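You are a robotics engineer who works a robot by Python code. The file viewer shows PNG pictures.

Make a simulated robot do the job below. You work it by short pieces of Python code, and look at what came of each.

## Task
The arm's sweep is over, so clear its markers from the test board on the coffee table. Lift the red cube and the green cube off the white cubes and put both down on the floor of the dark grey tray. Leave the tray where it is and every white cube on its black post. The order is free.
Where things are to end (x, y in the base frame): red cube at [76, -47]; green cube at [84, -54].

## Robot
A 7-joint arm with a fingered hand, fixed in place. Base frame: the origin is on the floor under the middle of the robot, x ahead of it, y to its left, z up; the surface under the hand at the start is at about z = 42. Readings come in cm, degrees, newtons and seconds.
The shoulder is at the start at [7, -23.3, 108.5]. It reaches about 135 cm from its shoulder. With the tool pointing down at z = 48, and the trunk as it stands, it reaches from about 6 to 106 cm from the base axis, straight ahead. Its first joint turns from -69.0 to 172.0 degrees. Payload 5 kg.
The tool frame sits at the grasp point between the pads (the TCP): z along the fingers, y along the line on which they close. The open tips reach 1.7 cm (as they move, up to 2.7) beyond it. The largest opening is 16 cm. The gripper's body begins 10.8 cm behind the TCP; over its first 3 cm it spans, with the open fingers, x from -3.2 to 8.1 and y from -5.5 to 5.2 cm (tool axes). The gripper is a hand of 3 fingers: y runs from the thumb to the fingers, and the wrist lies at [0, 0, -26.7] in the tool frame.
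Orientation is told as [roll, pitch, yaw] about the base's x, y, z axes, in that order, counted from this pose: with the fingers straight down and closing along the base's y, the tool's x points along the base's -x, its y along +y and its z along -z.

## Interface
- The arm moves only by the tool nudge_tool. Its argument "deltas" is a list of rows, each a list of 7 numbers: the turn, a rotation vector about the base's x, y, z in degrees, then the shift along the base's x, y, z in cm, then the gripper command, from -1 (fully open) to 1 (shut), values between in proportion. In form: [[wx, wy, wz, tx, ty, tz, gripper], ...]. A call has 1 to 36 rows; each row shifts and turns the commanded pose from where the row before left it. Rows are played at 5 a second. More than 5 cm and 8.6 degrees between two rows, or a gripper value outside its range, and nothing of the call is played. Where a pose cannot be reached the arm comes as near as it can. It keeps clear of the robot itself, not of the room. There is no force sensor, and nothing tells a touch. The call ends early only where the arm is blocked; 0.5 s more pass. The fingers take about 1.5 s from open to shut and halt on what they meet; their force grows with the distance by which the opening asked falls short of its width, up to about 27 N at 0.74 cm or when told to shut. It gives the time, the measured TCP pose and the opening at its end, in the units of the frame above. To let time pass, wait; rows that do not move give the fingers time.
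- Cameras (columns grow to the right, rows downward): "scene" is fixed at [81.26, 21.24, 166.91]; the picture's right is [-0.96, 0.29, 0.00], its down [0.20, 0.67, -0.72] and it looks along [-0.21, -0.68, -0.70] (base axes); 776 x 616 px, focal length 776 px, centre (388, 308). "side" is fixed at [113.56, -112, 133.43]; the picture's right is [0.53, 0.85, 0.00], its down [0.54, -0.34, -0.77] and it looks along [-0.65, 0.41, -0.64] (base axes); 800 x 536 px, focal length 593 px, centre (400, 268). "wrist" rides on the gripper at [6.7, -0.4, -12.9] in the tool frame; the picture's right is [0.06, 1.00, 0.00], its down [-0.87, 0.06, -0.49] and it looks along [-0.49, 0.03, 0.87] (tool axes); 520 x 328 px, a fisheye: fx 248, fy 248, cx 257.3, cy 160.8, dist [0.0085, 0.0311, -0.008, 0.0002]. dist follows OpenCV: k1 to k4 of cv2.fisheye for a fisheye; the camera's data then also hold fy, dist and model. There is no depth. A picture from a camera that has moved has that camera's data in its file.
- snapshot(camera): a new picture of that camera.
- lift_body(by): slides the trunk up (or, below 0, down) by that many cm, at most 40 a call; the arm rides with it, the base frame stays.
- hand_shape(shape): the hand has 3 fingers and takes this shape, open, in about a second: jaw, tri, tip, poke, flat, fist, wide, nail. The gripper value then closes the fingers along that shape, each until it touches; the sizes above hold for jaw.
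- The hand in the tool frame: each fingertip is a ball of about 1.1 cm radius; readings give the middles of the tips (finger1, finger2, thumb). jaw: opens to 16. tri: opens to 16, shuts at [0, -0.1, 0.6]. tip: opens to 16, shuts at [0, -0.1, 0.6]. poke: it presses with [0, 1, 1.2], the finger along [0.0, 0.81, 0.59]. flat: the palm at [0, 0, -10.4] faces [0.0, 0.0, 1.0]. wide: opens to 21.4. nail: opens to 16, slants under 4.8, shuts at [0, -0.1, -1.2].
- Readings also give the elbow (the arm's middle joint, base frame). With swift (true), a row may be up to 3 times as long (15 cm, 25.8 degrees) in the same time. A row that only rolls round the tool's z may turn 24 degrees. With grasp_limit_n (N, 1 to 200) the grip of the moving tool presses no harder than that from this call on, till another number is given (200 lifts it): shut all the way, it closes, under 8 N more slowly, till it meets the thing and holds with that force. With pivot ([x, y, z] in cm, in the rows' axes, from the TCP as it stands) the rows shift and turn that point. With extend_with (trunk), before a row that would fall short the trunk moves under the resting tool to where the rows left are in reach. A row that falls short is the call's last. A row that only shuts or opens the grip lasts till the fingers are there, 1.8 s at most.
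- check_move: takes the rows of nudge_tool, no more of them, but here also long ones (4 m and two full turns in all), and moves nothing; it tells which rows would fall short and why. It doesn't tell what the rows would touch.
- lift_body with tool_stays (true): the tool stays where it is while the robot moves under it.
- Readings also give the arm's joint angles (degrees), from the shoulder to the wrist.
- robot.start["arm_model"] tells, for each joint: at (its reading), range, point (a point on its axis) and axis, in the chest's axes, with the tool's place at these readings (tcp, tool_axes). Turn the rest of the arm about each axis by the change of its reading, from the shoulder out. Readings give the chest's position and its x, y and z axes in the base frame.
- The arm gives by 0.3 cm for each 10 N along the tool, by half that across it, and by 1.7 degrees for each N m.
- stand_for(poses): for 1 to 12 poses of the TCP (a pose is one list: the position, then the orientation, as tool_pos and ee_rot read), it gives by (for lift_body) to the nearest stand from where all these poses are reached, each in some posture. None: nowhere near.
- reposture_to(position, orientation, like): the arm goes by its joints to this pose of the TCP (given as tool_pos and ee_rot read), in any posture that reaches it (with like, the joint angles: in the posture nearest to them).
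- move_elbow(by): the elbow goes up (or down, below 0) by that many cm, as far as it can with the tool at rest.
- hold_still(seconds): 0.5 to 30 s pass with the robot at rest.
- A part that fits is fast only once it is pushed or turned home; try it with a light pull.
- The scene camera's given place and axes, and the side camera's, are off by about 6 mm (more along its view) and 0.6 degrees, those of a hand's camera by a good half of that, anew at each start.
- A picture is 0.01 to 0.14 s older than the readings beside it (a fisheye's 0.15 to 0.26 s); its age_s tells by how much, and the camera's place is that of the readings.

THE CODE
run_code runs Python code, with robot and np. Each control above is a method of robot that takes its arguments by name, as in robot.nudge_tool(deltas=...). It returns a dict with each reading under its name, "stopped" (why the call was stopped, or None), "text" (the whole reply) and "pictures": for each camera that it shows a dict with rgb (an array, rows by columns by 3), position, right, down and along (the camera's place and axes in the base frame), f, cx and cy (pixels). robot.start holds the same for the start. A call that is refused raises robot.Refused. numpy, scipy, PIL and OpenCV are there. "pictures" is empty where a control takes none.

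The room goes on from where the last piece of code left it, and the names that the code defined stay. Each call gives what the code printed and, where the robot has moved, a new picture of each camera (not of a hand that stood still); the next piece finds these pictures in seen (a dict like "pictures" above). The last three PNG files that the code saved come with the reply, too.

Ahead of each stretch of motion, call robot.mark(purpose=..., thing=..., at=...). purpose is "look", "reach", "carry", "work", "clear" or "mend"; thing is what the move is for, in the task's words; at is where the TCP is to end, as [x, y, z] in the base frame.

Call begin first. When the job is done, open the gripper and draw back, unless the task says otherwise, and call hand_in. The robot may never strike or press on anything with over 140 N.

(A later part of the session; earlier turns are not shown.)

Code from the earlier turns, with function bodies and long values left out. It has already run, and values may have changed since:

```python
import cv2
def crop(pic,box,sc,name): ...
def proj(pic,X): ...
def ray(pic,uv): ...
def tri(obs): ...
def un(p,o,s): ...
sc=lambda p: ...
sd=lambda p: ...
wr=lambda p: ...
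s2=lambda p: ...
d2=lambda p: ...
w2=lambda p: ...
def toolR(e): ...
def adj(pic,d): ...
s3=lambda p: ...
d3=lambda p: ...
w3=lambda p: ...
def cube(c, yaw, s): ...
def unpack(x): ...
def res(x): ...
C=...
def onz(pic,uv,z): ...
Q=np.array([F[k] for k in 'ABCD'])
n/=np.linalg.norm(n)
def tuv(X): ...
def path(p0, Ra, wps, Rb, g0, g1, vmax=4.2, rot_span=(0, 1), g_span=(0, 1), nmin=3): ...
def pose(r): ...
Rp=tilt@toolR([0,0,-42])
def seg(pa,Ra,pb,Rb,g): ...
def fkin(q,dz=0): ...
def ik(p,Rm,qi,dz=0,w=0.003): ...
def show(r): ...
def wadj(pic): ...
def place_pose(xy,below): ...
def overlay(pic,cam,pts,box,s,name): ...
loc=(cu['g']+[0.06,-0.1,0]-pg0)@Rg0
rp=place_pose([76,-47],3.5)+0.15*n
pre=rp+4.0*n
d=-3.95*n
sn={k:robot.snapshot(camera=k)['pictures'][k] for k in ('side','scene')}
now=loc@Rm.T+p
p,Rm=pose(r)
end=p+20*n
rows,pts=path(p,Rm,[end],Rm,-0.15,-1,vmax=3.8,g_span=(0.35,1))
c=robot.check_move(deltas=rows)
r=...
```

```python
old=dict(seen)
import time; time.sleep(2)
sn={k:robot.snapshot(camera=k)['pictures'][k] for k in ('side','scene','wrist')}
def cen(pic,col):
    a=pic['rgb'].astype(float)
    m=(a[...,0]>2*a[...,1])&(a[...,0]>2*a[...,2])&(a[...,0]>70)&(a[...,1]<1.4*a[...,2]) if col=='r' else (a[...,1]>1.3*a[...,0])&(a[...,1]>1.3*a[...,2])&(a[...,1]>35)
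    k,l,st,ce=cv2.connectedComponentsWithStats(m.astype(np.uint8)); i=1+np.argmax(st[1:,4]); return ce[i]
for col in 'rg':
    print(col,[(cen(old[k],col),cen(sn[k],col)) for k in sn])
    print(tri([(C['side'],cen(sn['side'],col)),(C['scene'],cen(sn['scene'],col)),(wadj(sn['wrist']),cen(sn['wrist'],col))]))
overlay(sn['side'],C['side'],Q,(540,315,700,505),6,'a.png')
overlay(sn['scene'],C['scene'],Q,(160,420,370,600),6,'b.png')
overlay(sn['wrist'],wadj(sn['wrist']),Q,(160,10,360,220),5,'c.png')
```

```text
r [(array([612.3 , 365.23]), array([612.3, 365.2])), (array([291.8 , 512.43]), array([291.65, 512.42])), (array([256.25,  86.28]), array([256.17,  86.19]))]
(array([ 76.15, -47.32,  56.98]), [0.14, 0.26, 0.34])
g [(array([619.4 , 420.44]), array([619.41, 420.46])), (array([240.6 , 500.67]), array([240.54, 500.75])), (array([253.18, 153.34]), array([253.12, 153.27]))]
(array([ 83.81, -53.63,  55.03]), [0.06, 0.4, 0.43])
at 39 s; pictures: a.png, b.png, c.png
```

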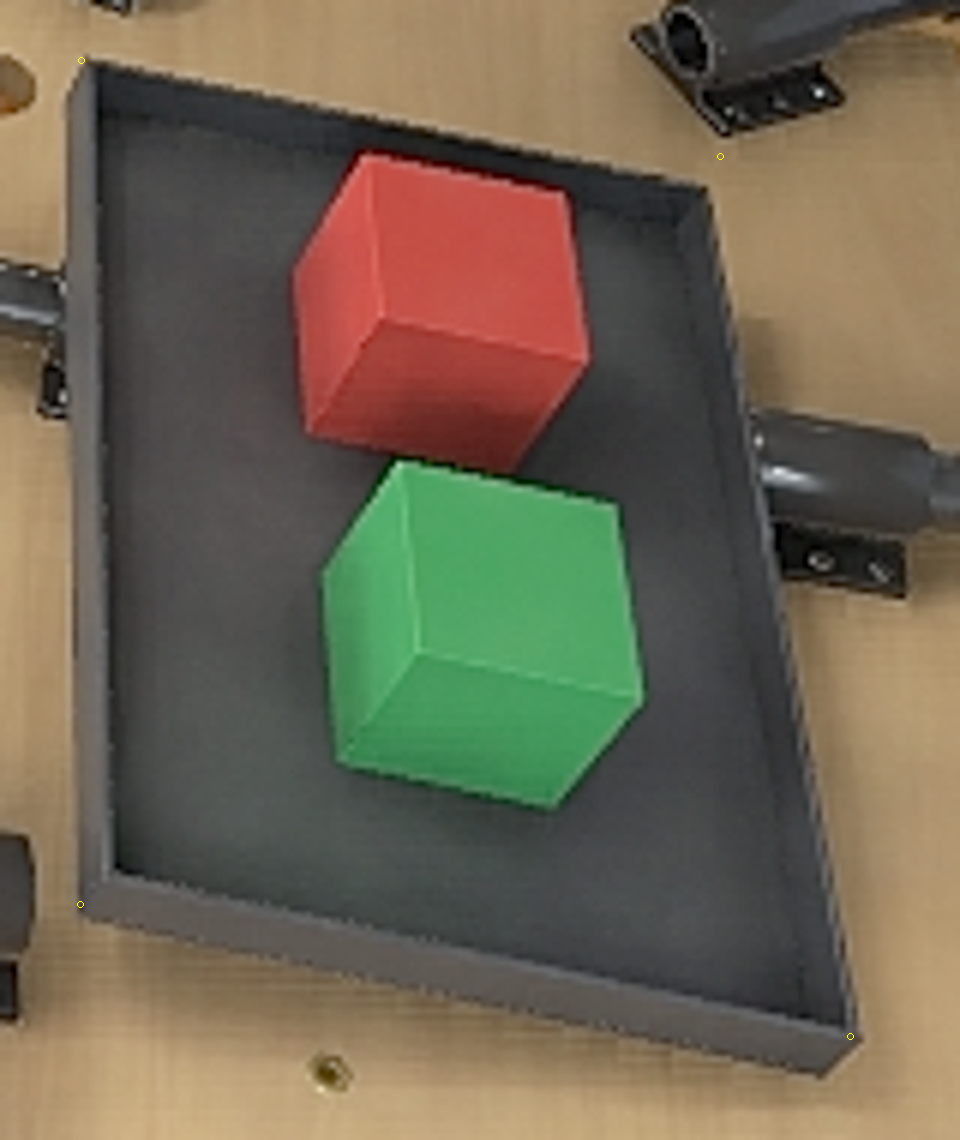

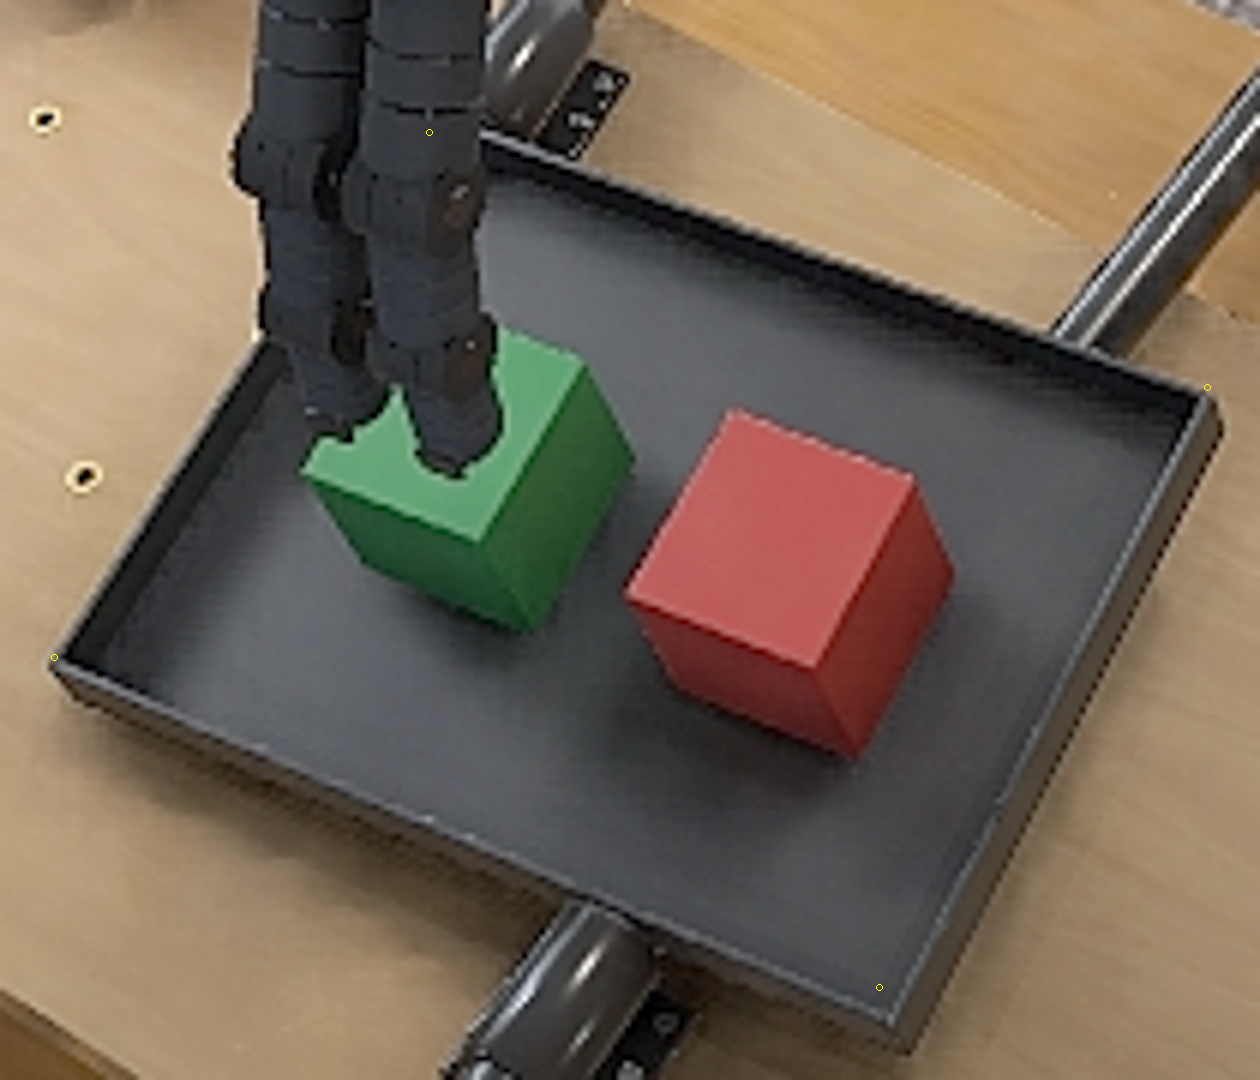

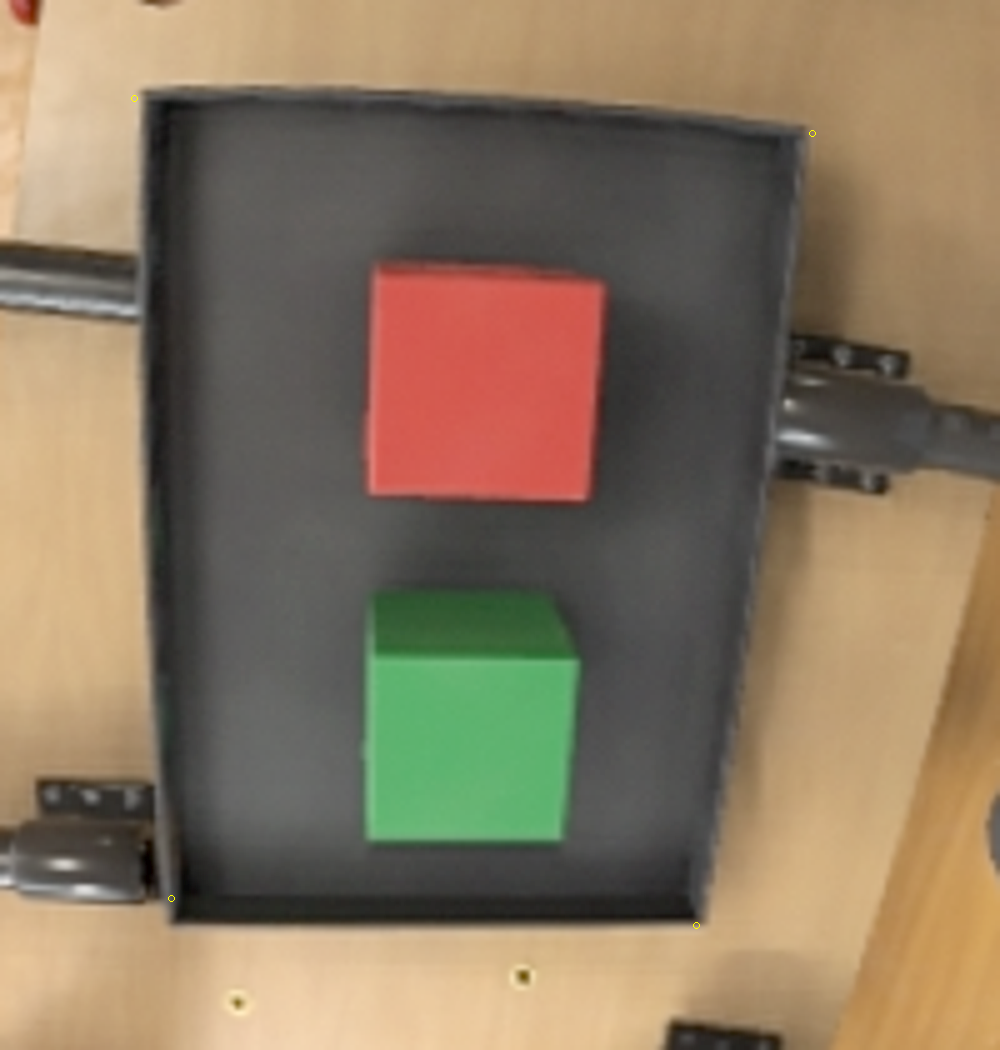

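```python
r=robot.hold_still(seconds=3); show(r)
s2_={k:robot.snapshot(camera=k)['pictures'][k] for k in ('side','scene','wrist')}
for col in 'rg': print(col,[cen(s2_[k],col)-cen(sn[k],col) for k in sn])
```

```text
stopped None
time_s 42.2
tool_pos [78.97, -48.17, 77.45]
ee_rot [-3.2, 8.3, -42.3]
grip_width 15.93
fingertips [[1.55, 9.04, 0.6], [-1.51, 9.03, 0.69], [0.05, -9.21, 0.49]]
joint angles [-42.6, 143.8, 26.3, 86.3, -67.9, 45.4, 76.5]
elbow [40.86, -55.35, 125.36]
r [array([ 0., -0.]), array([ 0.18, -0.08]), array([ 0.3 , -0.18])]
g [array([-0.01, -0.01]), array([ 0.43, -0.07]), array([ 0.28, -0.07])]
at 42 s; pictures: scene, wrist, side
```

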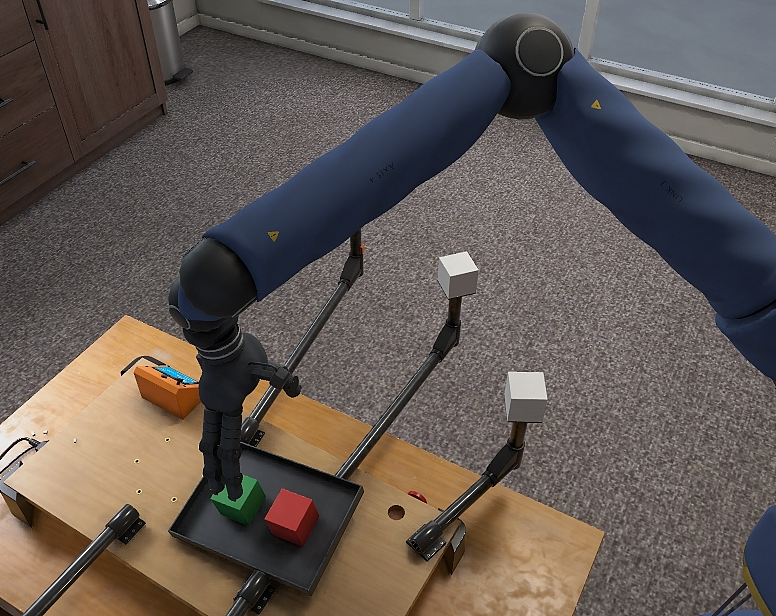

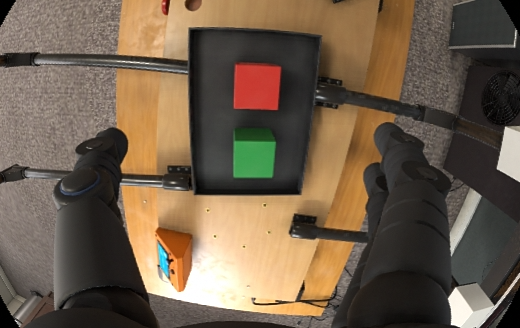

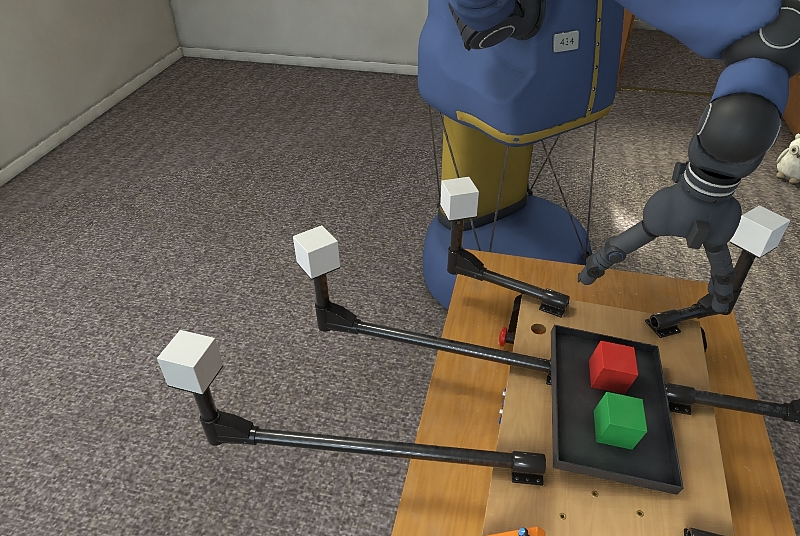

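Request:
hand_in()

```text
Handed in.
```

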